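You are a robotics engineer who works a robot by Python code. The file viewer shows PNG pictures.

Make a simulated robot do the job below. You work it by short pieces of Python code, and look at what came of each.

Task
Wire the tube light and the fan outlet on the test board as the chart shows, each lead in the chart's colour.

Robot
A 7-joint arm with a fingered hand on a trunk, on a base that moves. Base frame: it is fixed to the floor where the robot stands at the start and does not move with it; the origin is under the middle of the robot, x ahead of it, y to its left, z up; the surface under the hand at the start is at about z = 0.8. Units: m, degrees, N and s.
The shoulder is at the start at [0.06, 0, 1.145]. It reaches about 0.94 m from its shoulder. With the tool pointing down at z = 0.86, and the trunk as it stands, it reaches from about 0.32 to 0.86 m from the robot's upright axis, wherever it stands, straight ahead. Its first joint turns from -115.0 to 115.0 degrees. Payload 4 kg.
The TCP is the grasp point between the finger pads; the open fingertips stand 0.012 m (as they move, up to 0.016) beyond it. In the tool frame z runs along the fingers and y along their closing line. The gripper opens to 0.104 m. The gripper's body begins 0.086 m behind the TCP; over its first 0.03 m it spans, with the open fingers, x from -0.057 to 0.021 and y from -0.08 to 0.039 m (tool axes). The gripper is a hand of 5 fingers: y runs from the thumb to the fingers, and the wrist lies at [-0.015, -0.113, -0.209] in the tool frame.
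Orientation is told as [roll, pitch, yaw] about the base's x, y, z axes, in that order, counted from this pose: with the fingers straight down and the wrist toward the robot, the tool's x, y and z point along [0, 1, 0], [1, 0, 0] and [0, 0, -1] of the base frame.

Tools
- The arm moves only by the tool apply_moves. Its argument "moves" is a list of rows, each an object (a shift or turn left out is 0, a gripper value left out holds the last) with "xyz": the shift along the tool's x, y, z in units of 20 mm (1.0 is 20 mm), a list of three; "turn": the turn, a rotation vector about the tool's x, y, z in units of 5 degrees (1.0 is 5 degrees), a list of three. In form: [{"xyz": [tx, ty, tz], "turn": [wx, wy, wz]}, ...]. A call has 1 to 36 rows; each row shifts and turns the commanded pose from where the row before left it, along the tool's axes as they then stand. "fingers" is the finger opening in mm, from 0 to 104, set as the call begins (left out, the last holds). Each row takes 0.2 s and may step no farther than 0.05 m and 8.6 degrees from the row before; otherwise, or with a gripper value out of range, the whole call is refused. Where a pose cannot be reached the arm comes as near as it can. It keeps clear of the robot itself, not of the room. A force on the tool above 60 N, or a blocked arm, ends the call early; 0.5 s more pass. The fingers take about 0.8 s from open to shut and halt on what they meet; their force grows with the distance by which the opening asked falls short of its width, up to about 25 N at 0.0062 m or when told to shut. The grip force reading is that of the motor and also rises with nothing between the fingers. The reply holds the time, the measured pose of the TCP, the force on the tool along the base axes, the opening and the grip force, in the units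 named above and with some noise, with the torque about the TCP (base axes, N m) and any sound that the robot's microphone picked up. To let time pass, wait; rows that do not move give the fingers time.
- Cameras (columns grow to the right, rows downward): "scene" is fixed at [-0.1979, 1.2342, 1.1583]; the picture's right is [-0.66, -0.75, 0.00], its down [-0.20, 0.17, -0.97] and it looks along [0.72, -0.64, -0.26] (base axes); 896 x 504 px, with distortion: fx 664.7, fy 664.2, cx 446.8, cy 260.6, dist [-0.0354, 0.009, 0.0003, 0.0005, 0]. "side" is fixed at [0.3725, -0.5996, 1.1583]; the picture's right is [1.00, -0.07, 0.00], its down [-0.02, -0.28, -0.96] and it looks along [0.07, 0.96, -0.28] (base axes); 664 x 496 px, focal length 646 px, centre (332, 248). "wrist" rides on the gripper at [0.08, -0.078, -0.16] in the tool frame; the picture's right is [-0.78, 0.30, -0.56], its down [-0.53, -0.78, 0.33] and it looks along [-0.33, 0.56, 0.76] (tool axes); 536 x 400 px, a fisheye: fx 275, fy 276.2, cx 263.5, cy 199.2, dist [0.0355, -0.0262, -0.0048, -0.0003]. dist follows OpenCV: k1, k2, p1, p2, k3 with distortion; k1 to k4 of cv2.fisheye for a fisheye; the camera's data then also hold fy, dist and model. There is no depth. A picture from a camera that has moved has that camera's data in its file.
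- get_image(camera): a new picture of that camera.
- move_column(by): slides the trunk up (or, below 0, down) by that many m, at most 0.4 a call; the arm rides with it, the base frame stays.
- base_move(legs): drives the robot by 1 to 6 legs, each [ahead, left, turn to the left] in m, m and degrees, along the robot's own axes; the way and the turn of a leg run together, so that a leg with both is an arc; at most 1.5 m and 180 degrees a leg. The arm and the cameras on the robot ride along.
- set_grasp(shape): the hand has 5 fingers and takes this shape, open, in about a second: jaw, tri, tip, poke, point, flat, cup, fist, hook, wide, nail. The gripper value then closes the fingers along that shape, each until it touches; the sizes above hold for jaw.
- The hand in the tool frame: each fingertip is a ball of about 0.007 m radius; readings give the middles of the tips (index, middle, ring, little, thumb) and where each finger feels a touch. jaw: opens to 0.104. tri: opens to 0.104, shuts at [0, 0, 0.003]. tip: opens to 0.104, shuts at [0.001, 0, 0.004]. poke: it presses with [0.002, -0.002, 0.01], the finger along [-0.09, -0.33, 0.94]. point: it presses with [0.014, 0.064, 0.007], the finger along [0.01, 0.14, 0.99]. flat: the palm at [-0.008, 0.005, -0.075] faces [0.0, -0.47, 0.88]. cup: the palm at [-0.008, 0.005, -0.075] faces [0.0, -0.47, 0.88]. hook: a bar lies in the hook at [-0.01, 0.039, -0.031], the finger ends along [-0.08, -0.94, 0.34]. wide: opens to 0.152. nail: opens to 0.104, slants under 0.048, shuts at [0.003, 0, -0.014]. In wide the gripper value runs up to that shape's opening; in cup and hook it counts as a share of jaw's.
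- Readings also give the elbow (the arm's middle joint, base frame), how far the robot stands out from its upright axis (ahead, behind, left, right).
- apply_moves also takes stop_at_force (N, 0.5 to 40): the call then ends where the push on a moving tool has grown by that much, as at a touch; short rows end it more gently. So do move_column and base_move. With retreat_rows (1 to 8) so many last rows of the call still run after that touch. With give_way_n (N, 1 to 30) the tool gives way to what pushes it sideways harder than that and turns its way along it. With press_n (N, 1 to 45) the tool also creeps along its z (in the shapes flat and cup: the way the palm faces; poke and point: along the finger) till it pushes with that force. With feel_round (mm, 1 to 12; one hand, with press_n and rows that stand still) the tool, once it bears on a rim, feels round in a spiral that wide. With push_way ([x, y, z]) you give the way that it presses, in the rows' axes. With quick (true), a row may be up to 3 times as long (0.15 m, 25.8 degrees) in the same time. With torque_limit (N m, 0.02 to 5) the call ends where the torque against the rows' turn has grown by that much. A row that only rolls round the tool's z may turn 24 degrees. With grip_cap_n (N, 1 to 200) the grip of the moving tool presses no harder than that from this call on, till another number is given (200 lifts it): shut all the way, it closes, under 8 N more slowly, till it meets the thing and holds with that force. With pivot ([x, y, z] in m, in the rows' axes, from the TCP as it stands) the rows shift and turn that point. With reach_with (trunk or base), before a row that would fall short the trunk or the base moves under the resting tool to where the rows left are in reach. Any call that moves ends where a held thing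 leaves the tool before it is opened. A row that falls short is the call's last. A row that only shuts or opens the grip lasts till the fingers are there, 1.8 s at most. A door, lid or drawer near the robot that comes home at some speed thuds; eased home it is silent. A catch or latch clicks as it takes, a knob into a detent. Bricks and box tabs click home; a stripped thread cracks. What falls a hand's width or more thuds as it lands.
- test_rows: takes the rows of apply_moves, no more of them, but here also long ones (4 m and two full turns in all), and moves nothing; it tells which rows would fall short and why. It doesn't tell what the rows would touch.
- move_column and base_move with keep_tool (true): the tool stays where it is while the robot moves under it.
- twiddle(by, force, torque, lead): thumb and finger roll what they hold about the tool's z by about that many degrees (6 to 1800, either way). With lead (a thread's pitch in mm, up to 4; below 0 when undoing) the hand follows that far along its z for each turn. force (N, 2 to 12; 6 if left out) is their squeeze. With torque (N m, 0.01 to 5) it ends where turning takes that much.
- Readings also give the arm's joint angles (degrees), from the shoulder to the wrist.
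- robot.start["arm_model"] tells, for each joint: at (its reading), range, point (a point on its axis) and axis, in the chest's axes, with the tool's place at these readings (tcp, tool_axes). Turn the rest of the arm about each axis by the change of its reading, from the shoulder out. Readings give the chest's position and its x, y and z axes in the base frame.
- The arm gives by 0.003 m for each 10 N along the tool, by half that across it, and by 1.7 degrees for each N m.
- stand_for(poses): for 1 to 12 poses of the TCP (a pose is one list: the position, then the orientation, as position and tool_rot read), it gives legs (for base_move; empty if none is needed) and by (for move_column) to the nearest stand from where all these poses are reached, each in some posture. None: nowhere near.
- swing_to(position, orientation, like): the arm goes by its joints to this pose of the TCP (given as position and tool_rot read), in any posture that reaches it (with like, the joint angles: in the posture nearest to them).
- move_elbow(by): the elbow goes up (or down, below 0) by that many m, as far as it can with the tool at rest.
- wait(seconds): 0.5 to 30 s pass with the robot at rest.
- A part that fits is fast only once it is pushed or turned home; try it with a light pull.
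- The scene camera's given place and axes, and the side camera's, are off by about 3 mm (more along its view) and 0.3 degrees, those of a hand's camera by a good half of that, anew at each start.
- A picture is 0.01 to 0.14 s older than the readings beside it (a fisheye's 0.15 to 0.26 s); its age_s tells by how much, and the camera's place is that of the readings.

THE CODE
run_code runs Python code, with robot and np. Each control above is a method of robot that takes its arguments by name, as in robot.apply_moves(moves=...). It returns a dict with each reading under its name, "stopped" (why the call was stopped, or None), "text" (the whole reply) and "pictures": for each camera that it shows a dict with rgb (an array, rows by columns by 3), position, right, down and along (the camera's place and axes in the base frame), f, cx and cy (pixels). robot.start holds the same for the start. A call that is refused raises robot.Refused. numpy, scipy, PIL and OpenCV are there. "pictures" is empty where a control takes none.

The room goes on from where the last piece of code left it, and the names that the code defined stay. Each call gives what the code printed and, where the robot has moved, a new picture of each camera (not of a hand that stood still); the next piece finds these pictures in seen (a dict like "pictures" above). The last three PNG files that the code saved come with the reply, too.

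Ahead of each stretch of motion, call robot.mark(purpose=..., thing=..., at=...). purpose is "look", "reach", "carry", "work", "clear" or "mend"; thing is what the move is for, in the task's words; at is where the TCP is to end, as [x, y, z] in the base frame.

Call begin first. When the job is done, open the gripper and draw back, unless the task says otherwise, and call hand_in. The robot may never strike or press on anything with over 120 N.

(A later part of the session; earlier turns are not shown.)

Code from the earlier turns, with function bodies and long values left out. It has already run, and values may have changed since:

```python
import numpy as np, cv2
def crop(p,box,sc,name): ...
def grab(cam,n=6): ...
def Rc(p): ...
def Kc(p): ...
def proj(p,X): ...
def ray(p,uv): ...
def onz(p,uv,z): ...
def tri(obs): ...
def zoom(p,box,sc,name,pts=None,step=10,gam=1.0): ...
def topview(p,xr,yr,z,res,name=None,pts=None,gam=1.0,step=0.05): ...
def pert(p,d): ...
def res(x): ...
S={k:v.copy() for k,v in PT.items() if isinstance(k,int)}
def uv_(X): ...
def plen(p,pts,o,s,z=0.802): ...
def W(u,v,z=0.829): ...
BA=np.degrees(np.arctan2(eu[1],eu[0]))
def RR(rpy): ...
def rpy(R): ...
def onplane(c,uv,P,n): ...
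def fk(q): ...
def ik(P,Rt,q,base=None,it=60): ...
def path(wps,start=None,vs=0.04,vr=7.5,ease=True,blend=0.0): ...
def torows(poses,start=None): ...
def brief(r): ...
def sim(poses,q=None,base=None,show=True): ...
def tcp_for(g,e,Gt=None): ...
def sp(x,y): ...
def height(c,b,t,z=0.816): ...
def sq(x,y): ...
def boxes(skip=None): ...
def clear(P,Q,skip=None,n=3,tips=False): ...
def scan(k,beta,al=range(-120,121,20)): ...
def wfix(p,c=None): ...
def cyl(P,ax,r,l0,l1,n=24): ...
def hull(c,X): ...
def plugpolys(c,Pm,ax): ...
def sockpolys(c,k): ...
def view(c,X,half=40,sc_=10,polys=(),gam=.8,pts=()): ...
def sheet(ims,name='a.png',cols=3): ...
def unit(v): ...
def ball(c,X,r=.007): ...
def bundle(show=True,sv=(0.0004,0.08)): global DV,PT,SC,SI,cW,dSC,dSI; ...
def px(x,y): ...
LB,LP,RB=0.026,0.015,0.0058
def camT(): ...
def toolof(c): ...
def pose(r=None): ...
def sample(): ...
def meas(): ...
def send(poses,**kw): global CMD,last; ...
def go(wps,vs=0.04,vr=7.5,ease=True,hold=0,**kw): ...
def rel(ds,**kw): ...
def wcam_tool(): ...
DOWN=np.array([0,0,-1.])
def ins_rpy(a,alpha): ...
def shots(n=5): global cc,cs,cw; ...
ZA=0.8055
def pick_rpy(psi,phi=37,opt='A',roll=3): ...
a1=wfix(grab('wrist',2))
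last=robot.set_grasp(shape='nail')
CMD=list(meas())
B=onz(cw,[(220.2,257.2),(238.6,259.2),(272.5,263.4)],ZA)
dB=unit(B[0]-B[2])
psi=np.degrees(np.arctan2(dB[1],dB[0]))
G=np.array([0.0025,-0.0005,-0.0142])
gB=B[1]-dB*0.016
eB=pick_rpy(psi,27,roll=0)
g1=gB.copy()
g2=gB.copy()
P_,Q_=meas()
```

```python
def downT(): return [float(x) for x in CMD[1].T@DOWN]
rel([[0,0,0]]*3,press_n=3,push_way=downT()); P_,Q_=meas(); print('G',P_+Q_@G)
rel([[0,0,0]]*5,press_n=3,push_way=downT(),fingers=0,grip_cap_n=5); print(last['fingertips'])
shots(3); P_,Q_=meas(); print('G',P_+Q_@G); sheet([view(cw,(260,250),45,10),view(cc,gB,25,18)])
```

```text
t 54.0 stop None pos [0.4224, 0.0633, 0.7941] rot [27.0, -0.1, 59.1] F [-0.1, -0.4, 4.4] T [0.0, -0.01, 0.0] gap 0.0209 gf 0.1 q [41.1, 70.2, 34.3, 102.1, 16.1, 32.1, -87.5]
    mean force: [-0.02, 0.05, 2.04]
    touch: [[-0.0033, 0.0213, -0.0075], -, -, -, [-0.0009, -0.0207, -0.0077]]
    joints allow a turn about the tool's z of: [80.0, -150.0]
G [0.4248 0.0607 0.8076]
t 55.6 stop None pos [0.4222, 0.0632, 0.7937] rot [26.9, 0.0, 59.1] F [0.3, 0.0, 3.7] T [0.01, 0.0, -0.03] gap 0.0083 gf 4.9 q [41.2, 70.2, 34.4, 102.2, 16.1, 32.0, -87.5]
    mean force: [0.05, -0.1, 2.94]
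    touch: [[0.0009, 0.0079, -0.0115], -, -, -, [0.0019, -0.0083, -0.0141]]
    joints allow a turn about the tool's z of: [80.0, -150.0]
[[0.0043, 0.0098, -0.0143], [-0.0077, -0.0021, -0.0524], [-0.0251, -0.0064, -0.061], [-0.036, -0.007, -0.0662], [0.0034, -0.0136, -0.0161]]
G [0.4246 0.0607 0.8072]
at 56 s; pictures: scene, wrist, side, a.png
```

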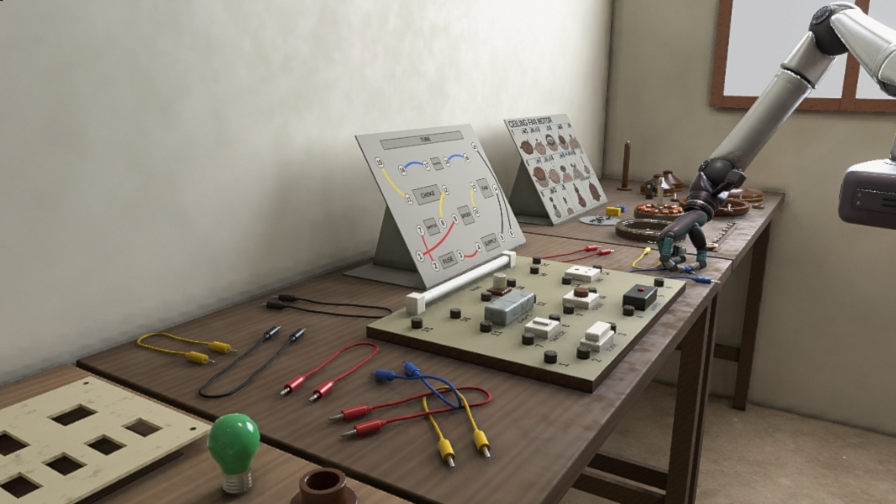

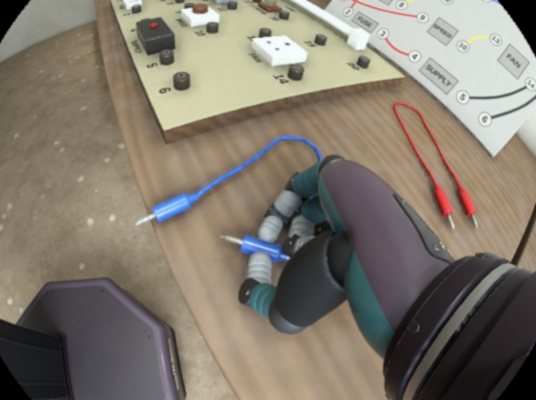

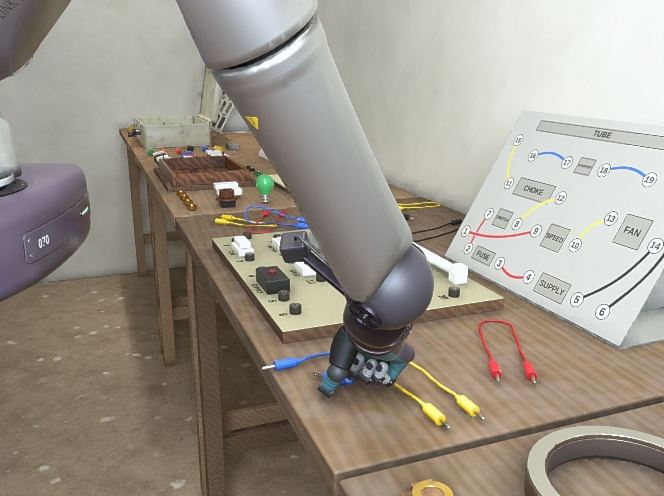

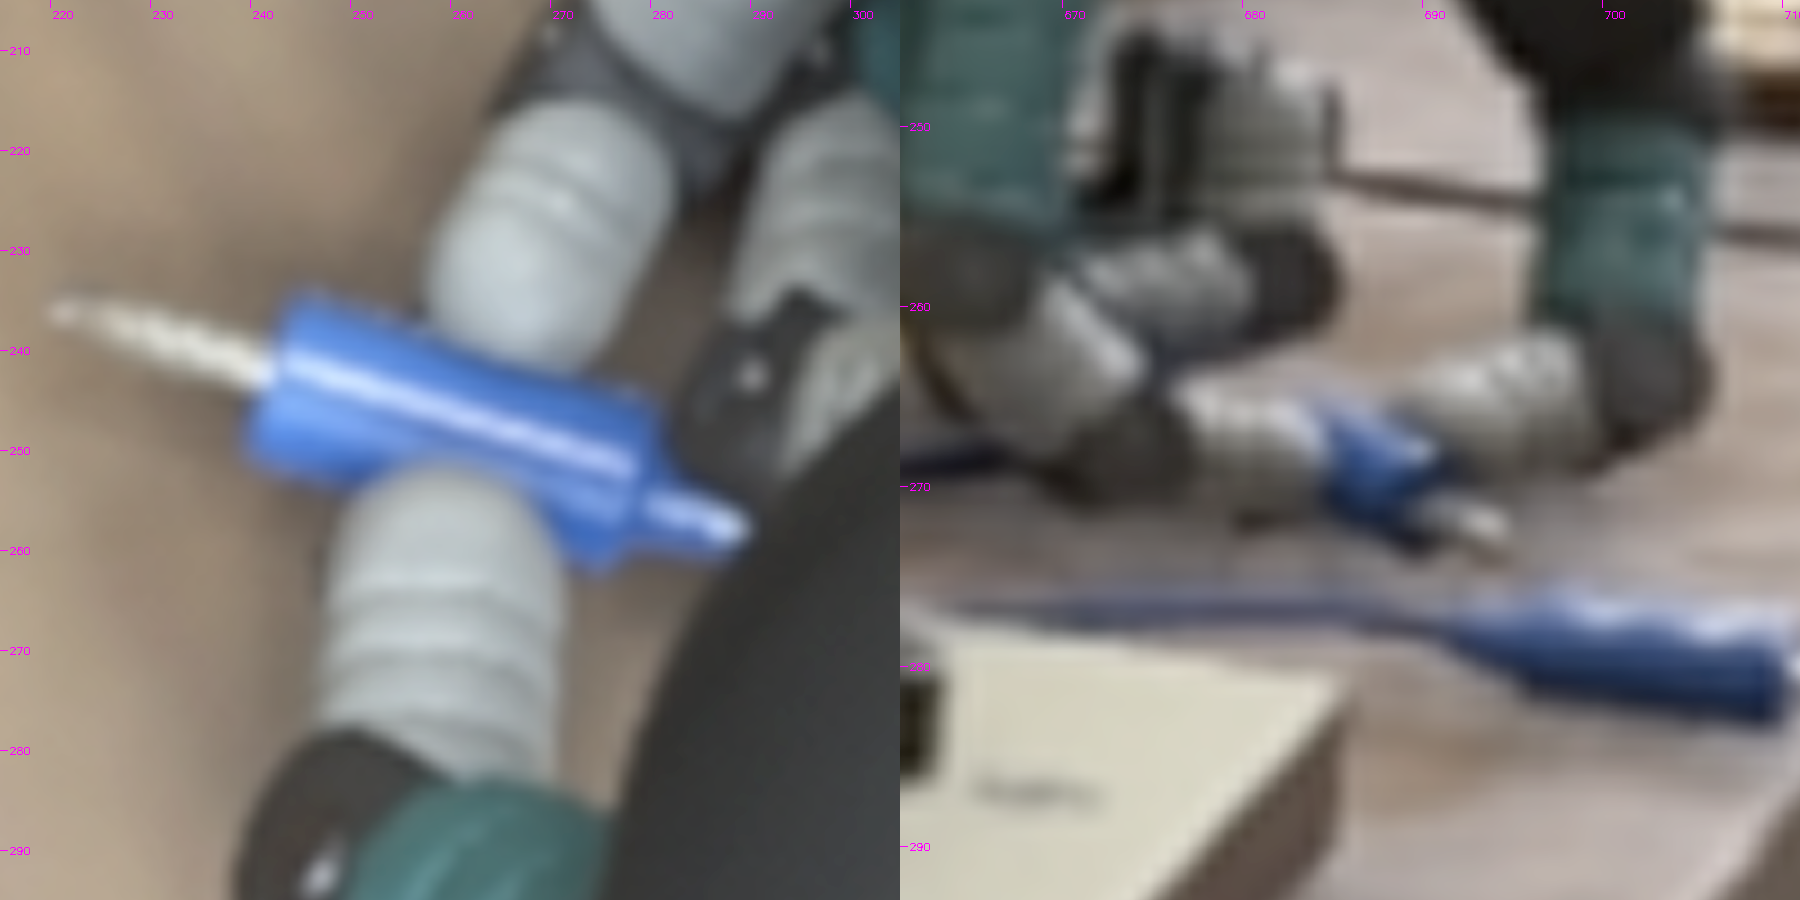

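```python
a1=cw
rel([[0,0,.004],[0,0,.006],[0,0,.006],[0,0,0]]); print(last['fingertips'])
shots(3); P_,Q_=meas(); print('G',P_+Q_@G); sheet([view(cw,(260,250),45,10),view(cc,P_+Q_@G,25,18)])
```

```text
t 56.7 stop None pos [0.4209, 0.0633, 0.8089] rot [26.9, 0.1, 59.1] F [-0.8, -0.2, 0.5] T [-0.01, -0.03, 0.0] gap 0.0069 gf 2.6 q [41.6, 67.7, 35.0, 103.5, 16.4, 32.8, -86.5]
    touch: [[0.0039, 0.0037, -0.0131], -, -, -, [0.0021, -0.0058, -0.0131]]
    joints allow a turn about the tool's z of: [260.0, -150.0]
    off cmd mm [-0.4  0.1 -0.7] deg [-0.07  0.01  0.02]
[[0.0031, 0.0102, -0.0132], [-0.0072, -0.0032, -0.0543], [-0.0248, -0.005, -0.0603], [-0.0358, -0.0071, -0.0671], [0.0034, -0.0136, -0.0161]]
G [0.4242 0.0607 0.8224]
at 58 s; pictures: scene, wrist, side, a.png
```

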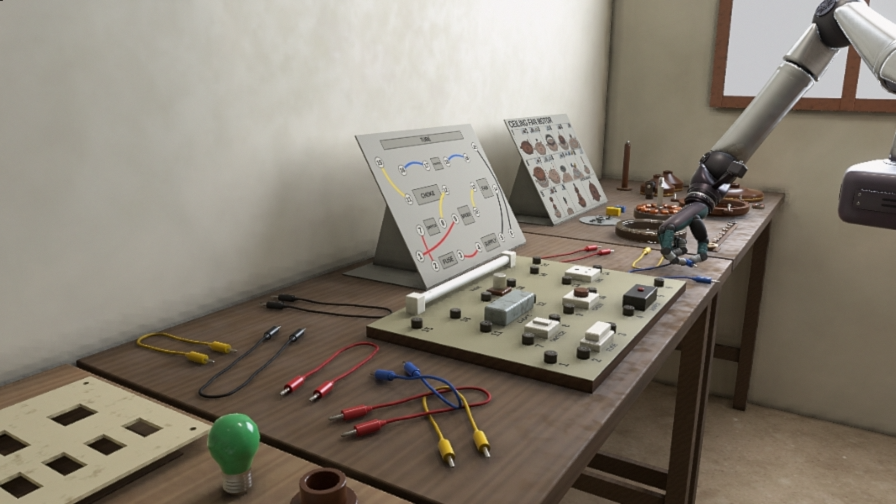

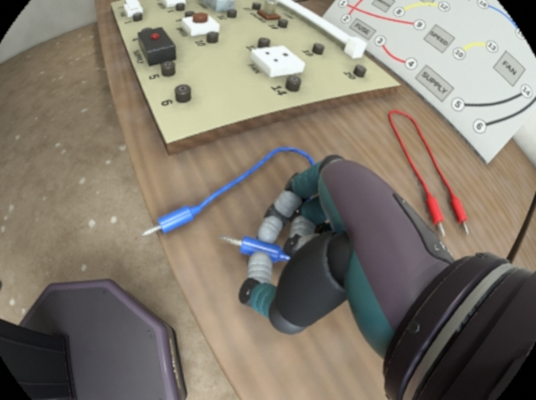

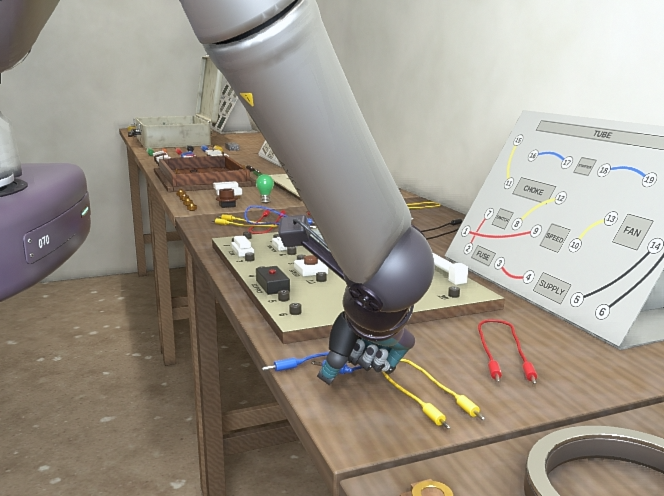

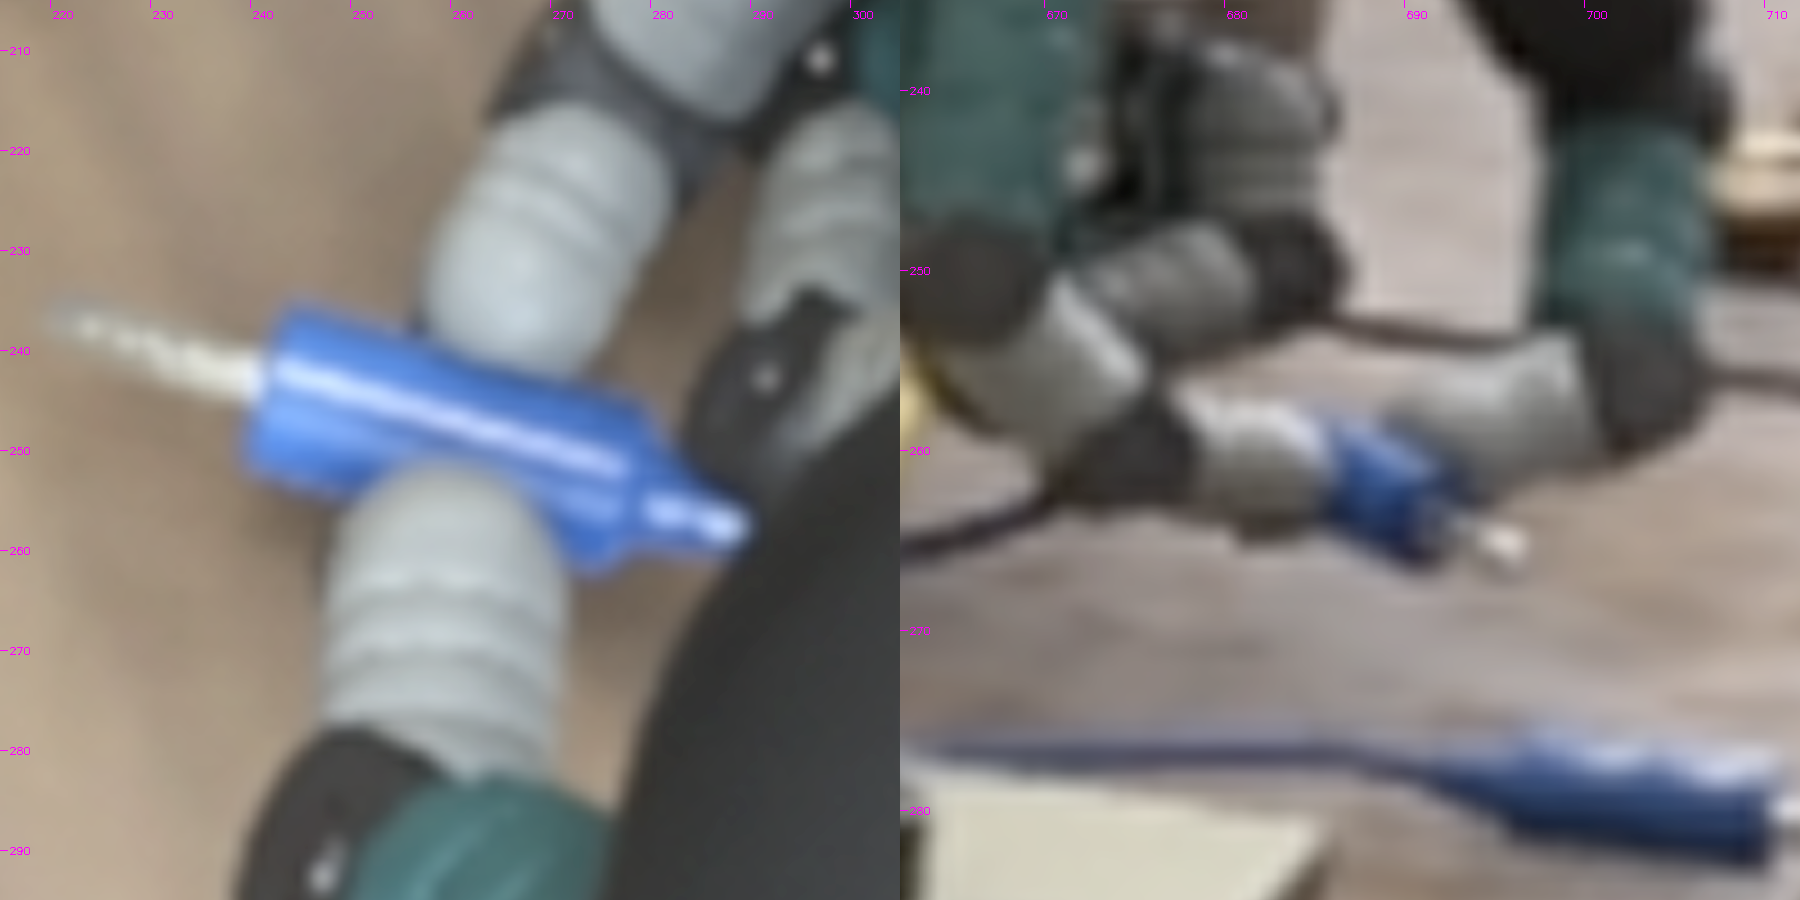

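```python
a1=cw
rel([[0,0,0]]*5,fingers=0,grip_cap_n=10); print(last['fingertips'])
shots(3); P_,Q_=meas(); sheet([view(cw,(260,250),45,10),view(cc,P_+Q_@G,25,18)])
```

```text
t 61.2 stop None pos [0.4211, 0.0633, 0.8088] rot [27.0, 0.0, 59.2] F [-0.5, 0.1, 0.5] T [-0.02, 0.01, 0.03] gap 0.0056 gf 4.2 q [41.6, 67.7, 35.0, 103.5, 16.4, 32.8, -86.5]
    mean force: [0.19, 0.03, 0.1]
    touch: [[0.0027, 0.0029, -0.0132], -, -, -, [0.0025, -0.0084, -0.0128]]
    joints allow a turn about the tool's z of: [260.0, -150.0]
    off cmd mm [-0.1 -0.  -0.5] deg [0.03 0.02 0.07]
[[0.0039, 0.0082, -0.0145], [-0.0079, -0.0034, -0.0547], [-0.0243, -0.0059, -0.0633], [-0.0364, -0.0071, -0.0675], [0.0029, -0.0144, -0.0147]]
at 62 s; pictures: scene, wrist, side, a.png
```

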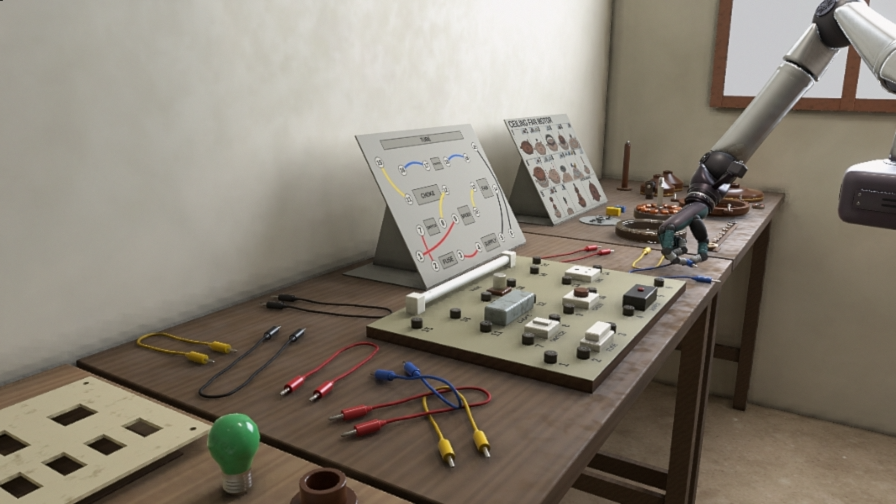

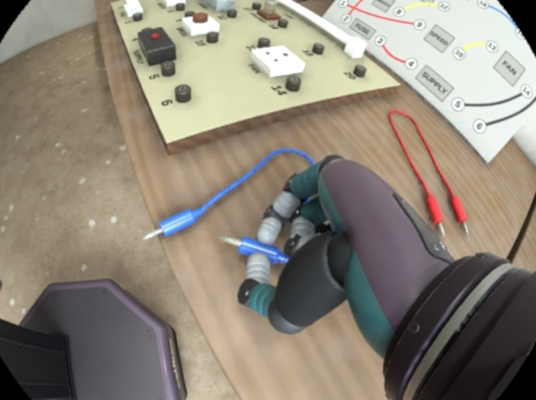

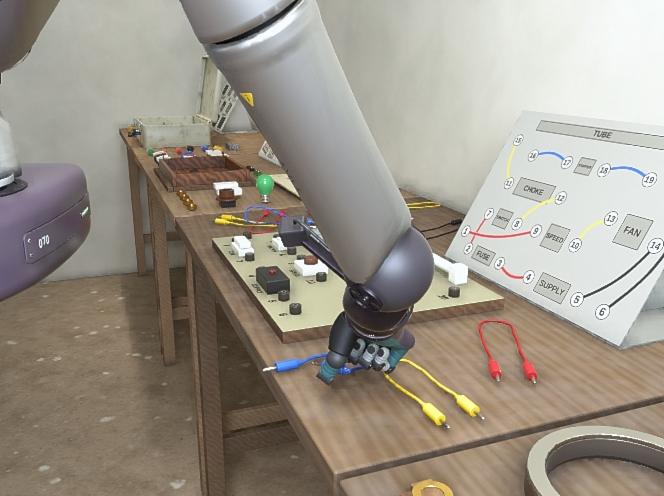

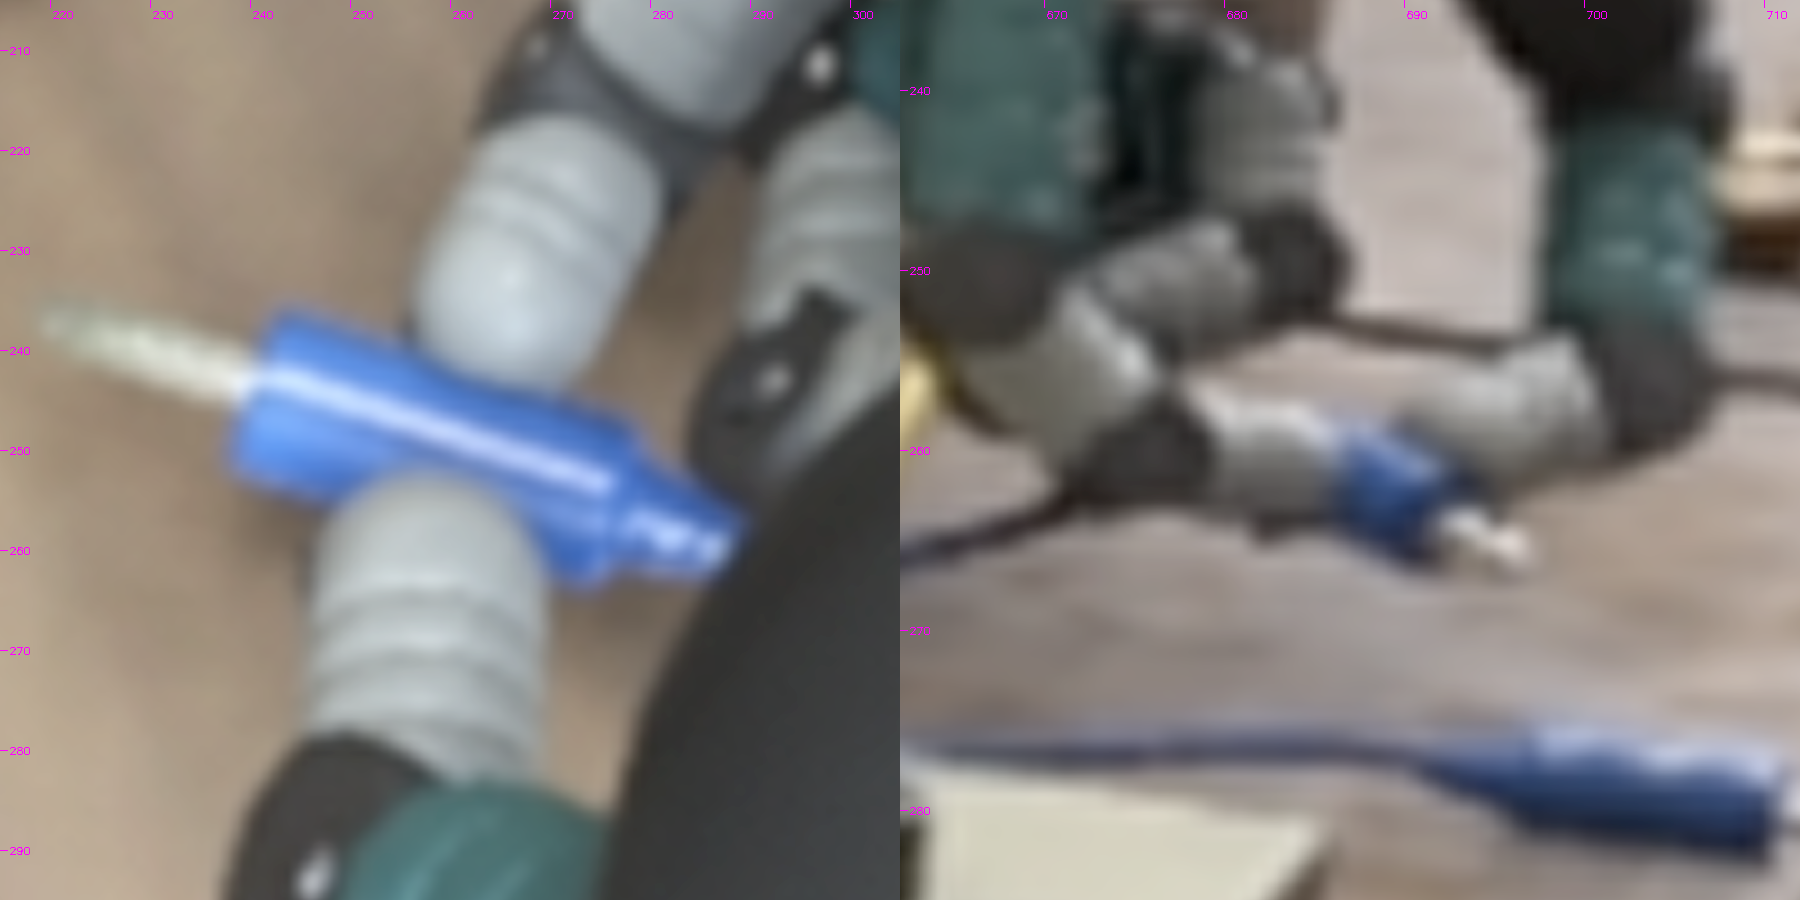

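```python
rel([[0,0,0]]*5,fingers=0,grip_cap_n=18); print(last['fingertips'])
shots(3); P_,Q_=meas(); sheet([view(cw,(260,250),45,10),view(cc,P_+Q_@G,25,18)])
```

```text
t 65.4 stop None pos [0.4211, 0.0632, 0.8088] rot [27.0, 0.0, 59.2] F [-0.5, 0.3, 0.2] T [0.01, 0.0, -0.04] gap 0.0047 gf 8.4 q [41.6, 67.7, 35.0, 103.5, 16.4, 32.8, -86.5]
    mean force: [0.12, 0.12, -0.02]
    touch: [[0.0033, 0.0034, -0.0116], -, -, -, [0.0022, -0.007, -0.0126]]
    joints allow a turn about the tool's z of: [260.0, -150.0]
    off cmd mm [-0.  -0.1 -0.2] deg [0.02 0.01 0.03]
[[0.005, 0.0087, -0.013], [-0.0076, -0.0018, -0.059], [-0.0262, -0.0053, -0.0643], [-0.0368, -0.0054, -0.0705], [0.0034, -0.0126, -0.0146]]
at 66 s; pictures: scene, wrist, side, a.png
```

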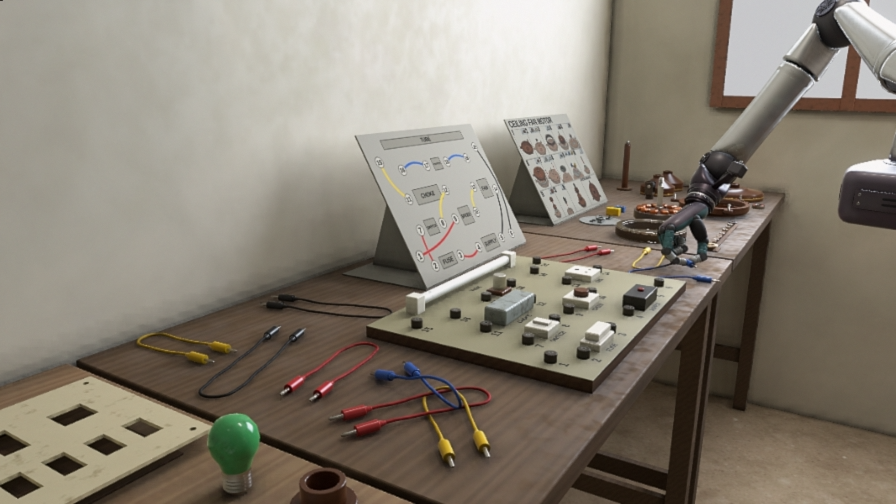

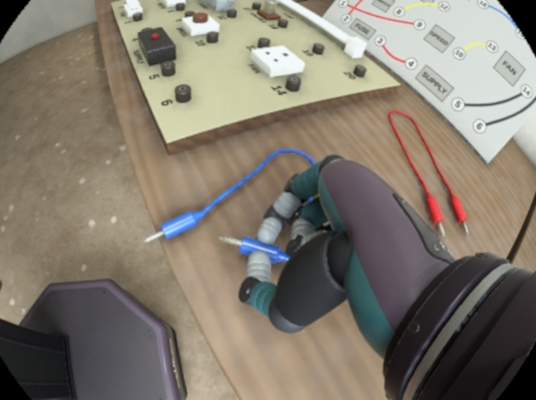

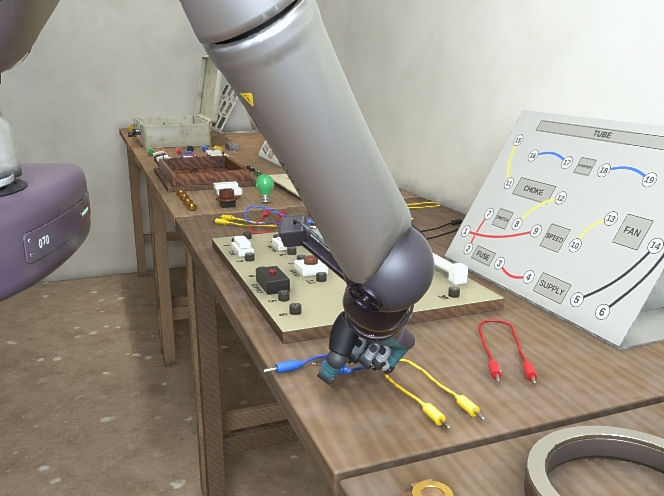

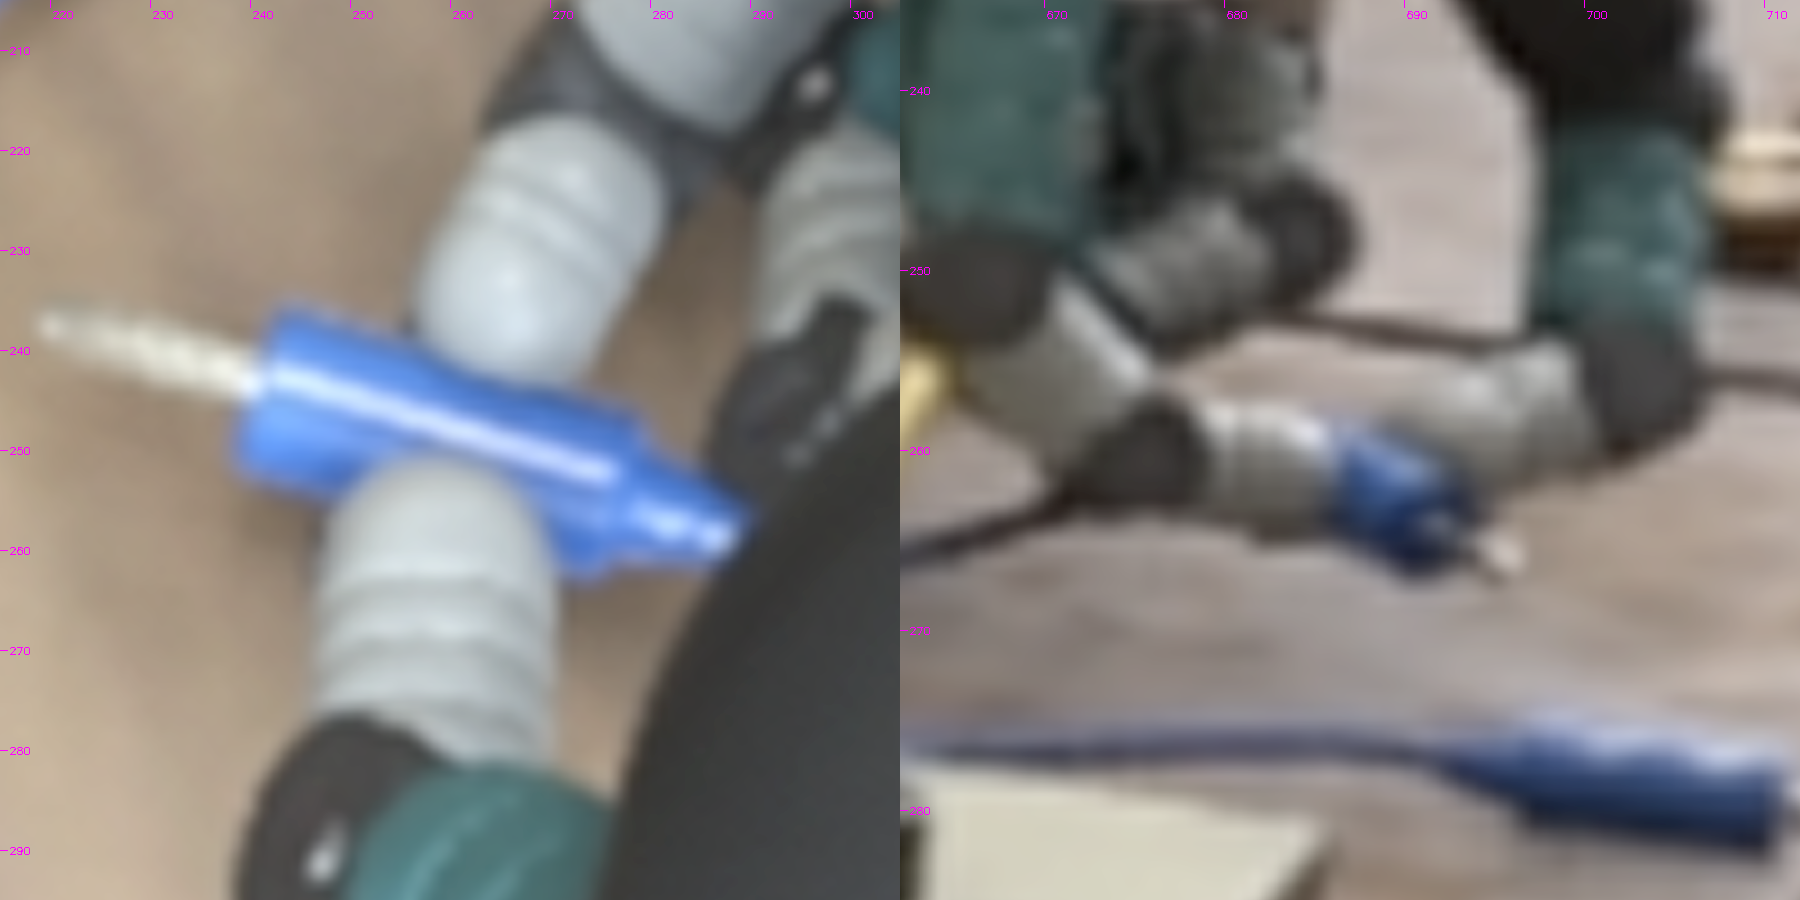

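```python
G=np.array([0.0035,-0.0015,-0.014])
HAND={'litPIP':(-.047,.021,-.044,.009),'litDIP':(-.042,.002,-.043,.007),'ringPIP':(-.029,.03,-.034,.009),'ringDIP':(-.027,.001,-.036,.007),'midPIP':(-.011,.032,-.028,.009),'midDIP':(-.01,.005,-.030,.007),'litMCP':(-.048,.022,-.081,.01),'palm':(-.04,-.02,-.105,.016),'idxPIP':(.007,.044,-.034,.010),'idxDIP':(.004,.029,-.017,.008),'idxMCP':(.012,.03,-.077,.011),'thIP':(.003,-.037,-.018,.010),'thMCP':(.005,-.045,-.05,.012),'thCMC':(.01,-.03,-.085,.014),'flange':(-.015,-.062,-.142,.04),'cam':(.083,-.083,-.167,.02),'wrist':(-.015,-.113,-.209,.05),'itip':(.0035,.016,-.014,.007),'ttip':(.0035,-.017,-.015,.008)}
HP=np.array(list(HAND.values())); HN=list(HAND)
scan(19,-63,range(40,141,10))
robot.mark(purpose='carry',thing='blue lead, first plug to socket 19',at=list(S[19]+[0,0,0.016]))
wps=[(tcp_for(W(-0.12,-0.34,0.90),[15,0,66]),[15,0,66]),(tcp_for(W(-0.03,-0.31,1.03),[-40,0,95]),[-40,0,95])]
ps=path(wps,start=tuple(CMD),vs=.02,vr=5); q=np.array(last['joint angles'])
for i in range(0,len(ps),4): q=sim(ps[i:i+4],q)
e_=[-63,0,BA+90]; sim(path([(tcp_for(S[19]+[0,0,.016],e_),e_)],start=ps[-1]),q)
go(wps,vs=.02,vr=5)
```

```text
19 -63 ab 40 [(0.001, 'cam', 'supply'), (0.0058, 'cam', 'speed')]
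19 -63 ab 50 [(-0.0102, 'cam', 'supply'), (0.0064, 'cam', 'board')]
19 -63 ab 60 [(-0.0018, 'cam', 'supply'), (0.0013, 'cam', 's5')]
19 -63 ab 70 [(0.0064, 'cam', 'board'), (0.0089, 'cam', 's5')]
19 -63 ab 80 [(0.0064, 'cam', 'board'), (0.0064, 'cam', 's6')]
19 -63 ab 90 [(0.0064, 'cam', 'board'), (0.0224, 'cam', 'table')]
19 -63 ab 100 [(0.0077, 'cam', 'board'), (0.0205, 'thIP', 's20')]
19 -63 ab 110 [(0.0189, 'thIP', 's20'), (0.02, 'thIP', 'board')]
19 -63 ab 120 [(0.0195, 'thIP', 's20'), (0.02, 'thIP', 'board')]
19 -63 ab 130 [(0.0159, 'thIP', 'tube'), (0.0173, 'idxPIP', 'fan')]
19 -63 ab 140 [(0.0111, 'thIP', 'tube'), (0.0125, 'idxPIP', 'fan')]
sim q [ 39.  56.  39. 108.  16.  31. -85.] err 0.0000 margin 44 elbow [ 0.29 -0.18  1.34] wrist [ 0.46 -0.05  1.06]
sim q [ 37.  44.  46. 112.  14.  26. -88.] err 0.0000 margin 40 elbow [ 0.26 -0.15  1.39] wrist [ 0.45 -0.01  1.14]
sim q [ 40.  39.  54. 114.  11.  20. -95.] err 0.0000 margin 38 elbow [ 0.23 -0.14  1.42] wrist [0.44 0.02 1.19]
sim q [  46.   41.   64.  117.    6.   11. -107.] err 0.0000 margin 35 elbow [ 0.22 -0.17  1.41] wrist [0.42 0.03 1.2 ]
sim q [  50.   46.   68.  118.    2.    6. -114.] err 0.0001 margin 34 elbow [ 0.22 -0.19  1.39] wrist [0.42 0.02 1.19]
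sim q [  18.   92.   58.   95.  -27.  -23. -131.] err 0.0000 margin 34 elbow [ 0.39 -0.11  1.13] wrist [0.45 0.18 0.95]
t 69.9 stop None pos [0.531, 0.1455, 1.022] rot [-40.0, 0.0, 94.9] F [0.0, 0.9, -0.4] T [-0.02, 0.0, -0.06] gap 0.0047 gf 8.1 q [49.9, 46.3, 68.4, 117.8, -0.8, 6.5, -111.4]
    touch: [[0.0033, 0.0042, -0.0122], -, -, -, [0.0016, -0.0071, -0.013]]
    joints allow a turn about the tool's z of: [340.0, -190.0]
    off cmd mm [ 0.2  0.1 -0.1] deg [-0.03  0.05 -0.03]
at 70 s; pictures: scene, wrist, side
```

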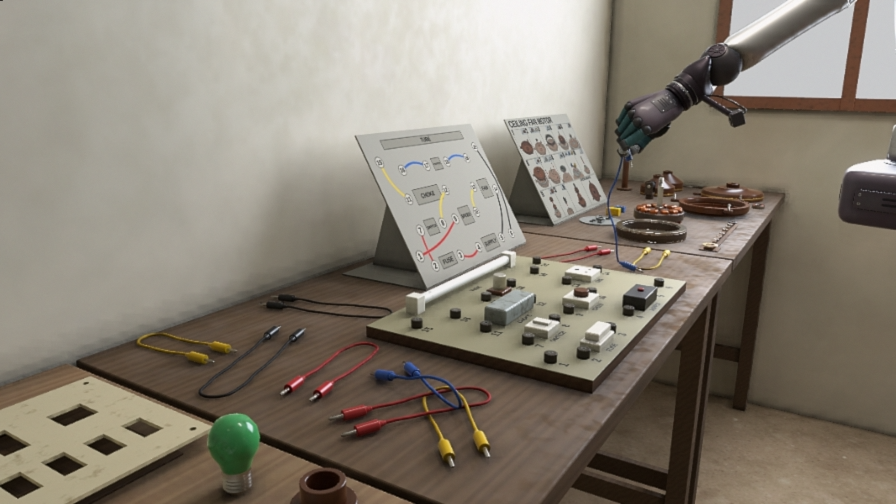

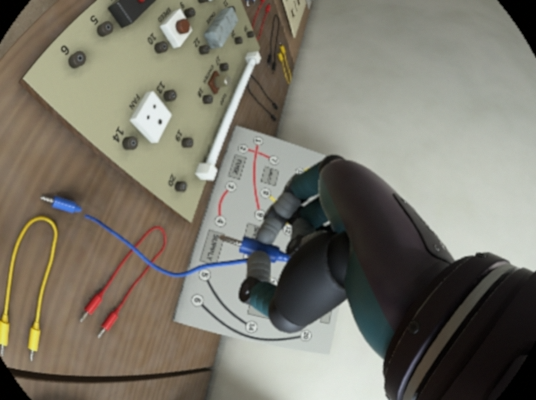

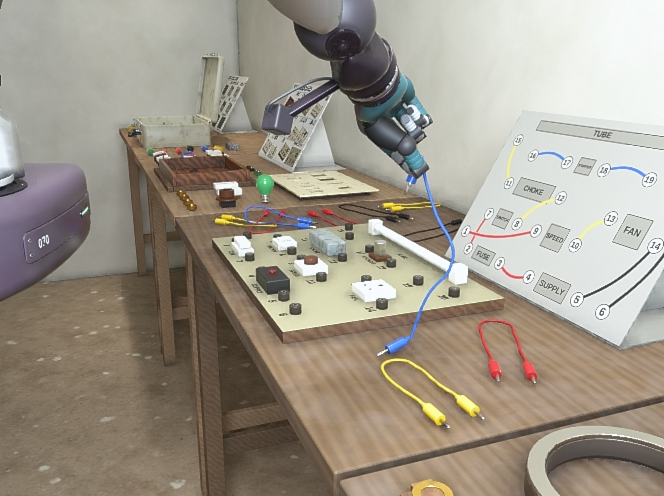

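```python
WT=wcam_tool()
Qp=RR([26.9,0,59.1]); n_=Qp.T@[0,0,1.]; P0_=n_*(0.8047-0.7937)
tipT=onplane(WT,(218.8,237.2),P0_,n_); frT=onplane(WT,(240.5,244.2),P0_,n_); bkT=onplane(WT,(289.5,258.5),P0_,n_)
aT=unit(tipT-bkT); print(tipT,frT,bkT,aT,np.linalg.norm(tipT-frT),np.linalg.norm(bkT-frT))
def held_polys(c,P,Q): return plugpolys(c,P+Q@(tipT-aT*(LP+LB/2)),Q@aT)
LB,LP,RB=0.026,0.0155,0.0056
shots(4); P_,Q_=meas(); X=P_+Q_@frT
sheet([view(cw,X,40,8,held_polys(cw,P_,Q_)),view(cs,X,25,12.8,held_polys(cs,P_,Q_)),view(cc,X,20,16,held_polys(cc,P_,Q_))])
```

```text
[ 0.0296 -0.0035  0.0027] [ 0.0158 -0.0029 -0.0043] [-0.0148 -0.001  -0.0198] [ 0.8907 -0.0504  0.4519] 0.015415302991203365 0.034343051834064754
at 71 s; pictures: a.png
```

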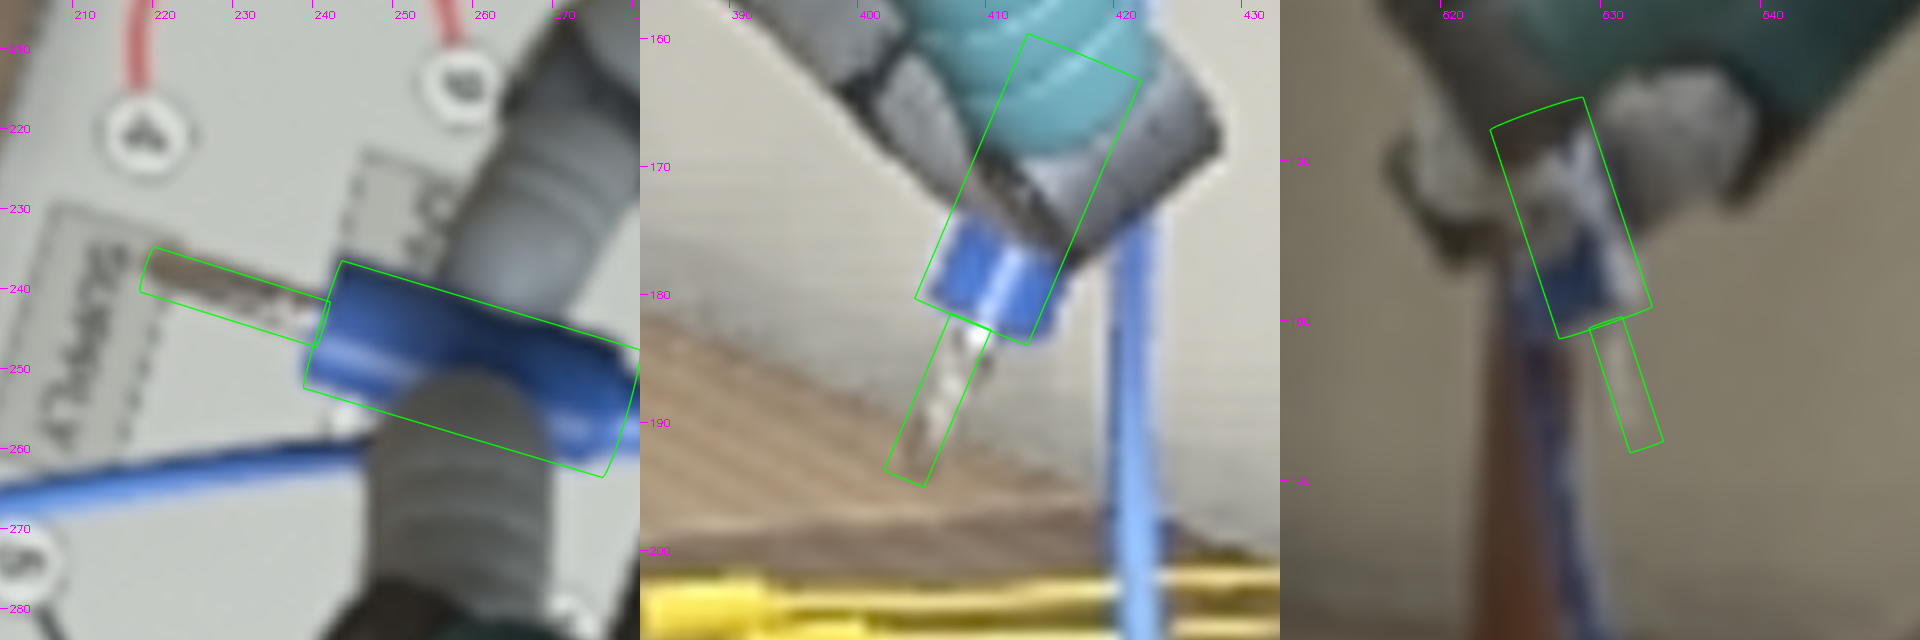

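```python
dv=unit(tipT-WT['position']); tipT=tipT+dv*.0008; frT=frT+dv*.0008
eI=ins_rpy(aT,BA+97); print(eI)
wps=[(tcp_for(S[19]+[-0.005,-0.025,.06],eI,tipT),eI),(tcp_for(S[19]+[0,0,.008],eI,tipT),eI)]
ps=path(wps,start=tuple(CMD),vs=.022,vr=5); sim(ps); print(min(clear(*p_,skip=19,n=1)[0] for p_ in ps))
go(wps,vs=.022,vr=5)
def look_ins(k,name='a.png'):
    global P_,Q_
    shots(4); P_,Q_=meas(); X=S[k]+[0,0,.008]
    sheet([view(c,X,h,320/h,held_polys(c,P_,Q_)+sockpolys(c,k)) for c,h in ((cw,40),(cs,20),(cc,20))],name)
    print('tip-socket mm',((P_+Q_@tipT-S[k])*1000).round(1),'axis',(Q_@aT).round(3))
look_ins(19)
```

```text
[-63.1     -2.8911 113.81  ]
sim q [  25.   97.   66.   95.  -31.   -9. -137.] err 0.0001 margin 34 elbow [ 0.38 -0.15  1.1 ] wrist [0.47 0.16 0.97]
(0.0259, 'cam', 'board')
t 75.0 stop None pos [0.5818, 0.346, 0.8667] rot [-63.3, -2.8, 113.9] F [-0.6, 0.3, 0.4] T [0.03, 0.0, 0.0] gap 0.0047 gf 8.2 q [25.0, 97.6, 66.6, 95.3, -29.3, -9.2, -138.9]
    touch: [[0.0026, 0.0041, -0.0117], -, -, -, [0.0025, -0.0076, -0.0129]]
    joints allow a turn about the tool's z of: [10.0, -230.0]
    off cmd mm [-0.   1.1  1.2] deg [ 0.03 -0.26  0.05]
tip-socket mm [0.  0.9 9.2] axis [ 0.005  0.001 -1.   ]
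at 75 s; pictures: scene, wrist, side, a.png
```

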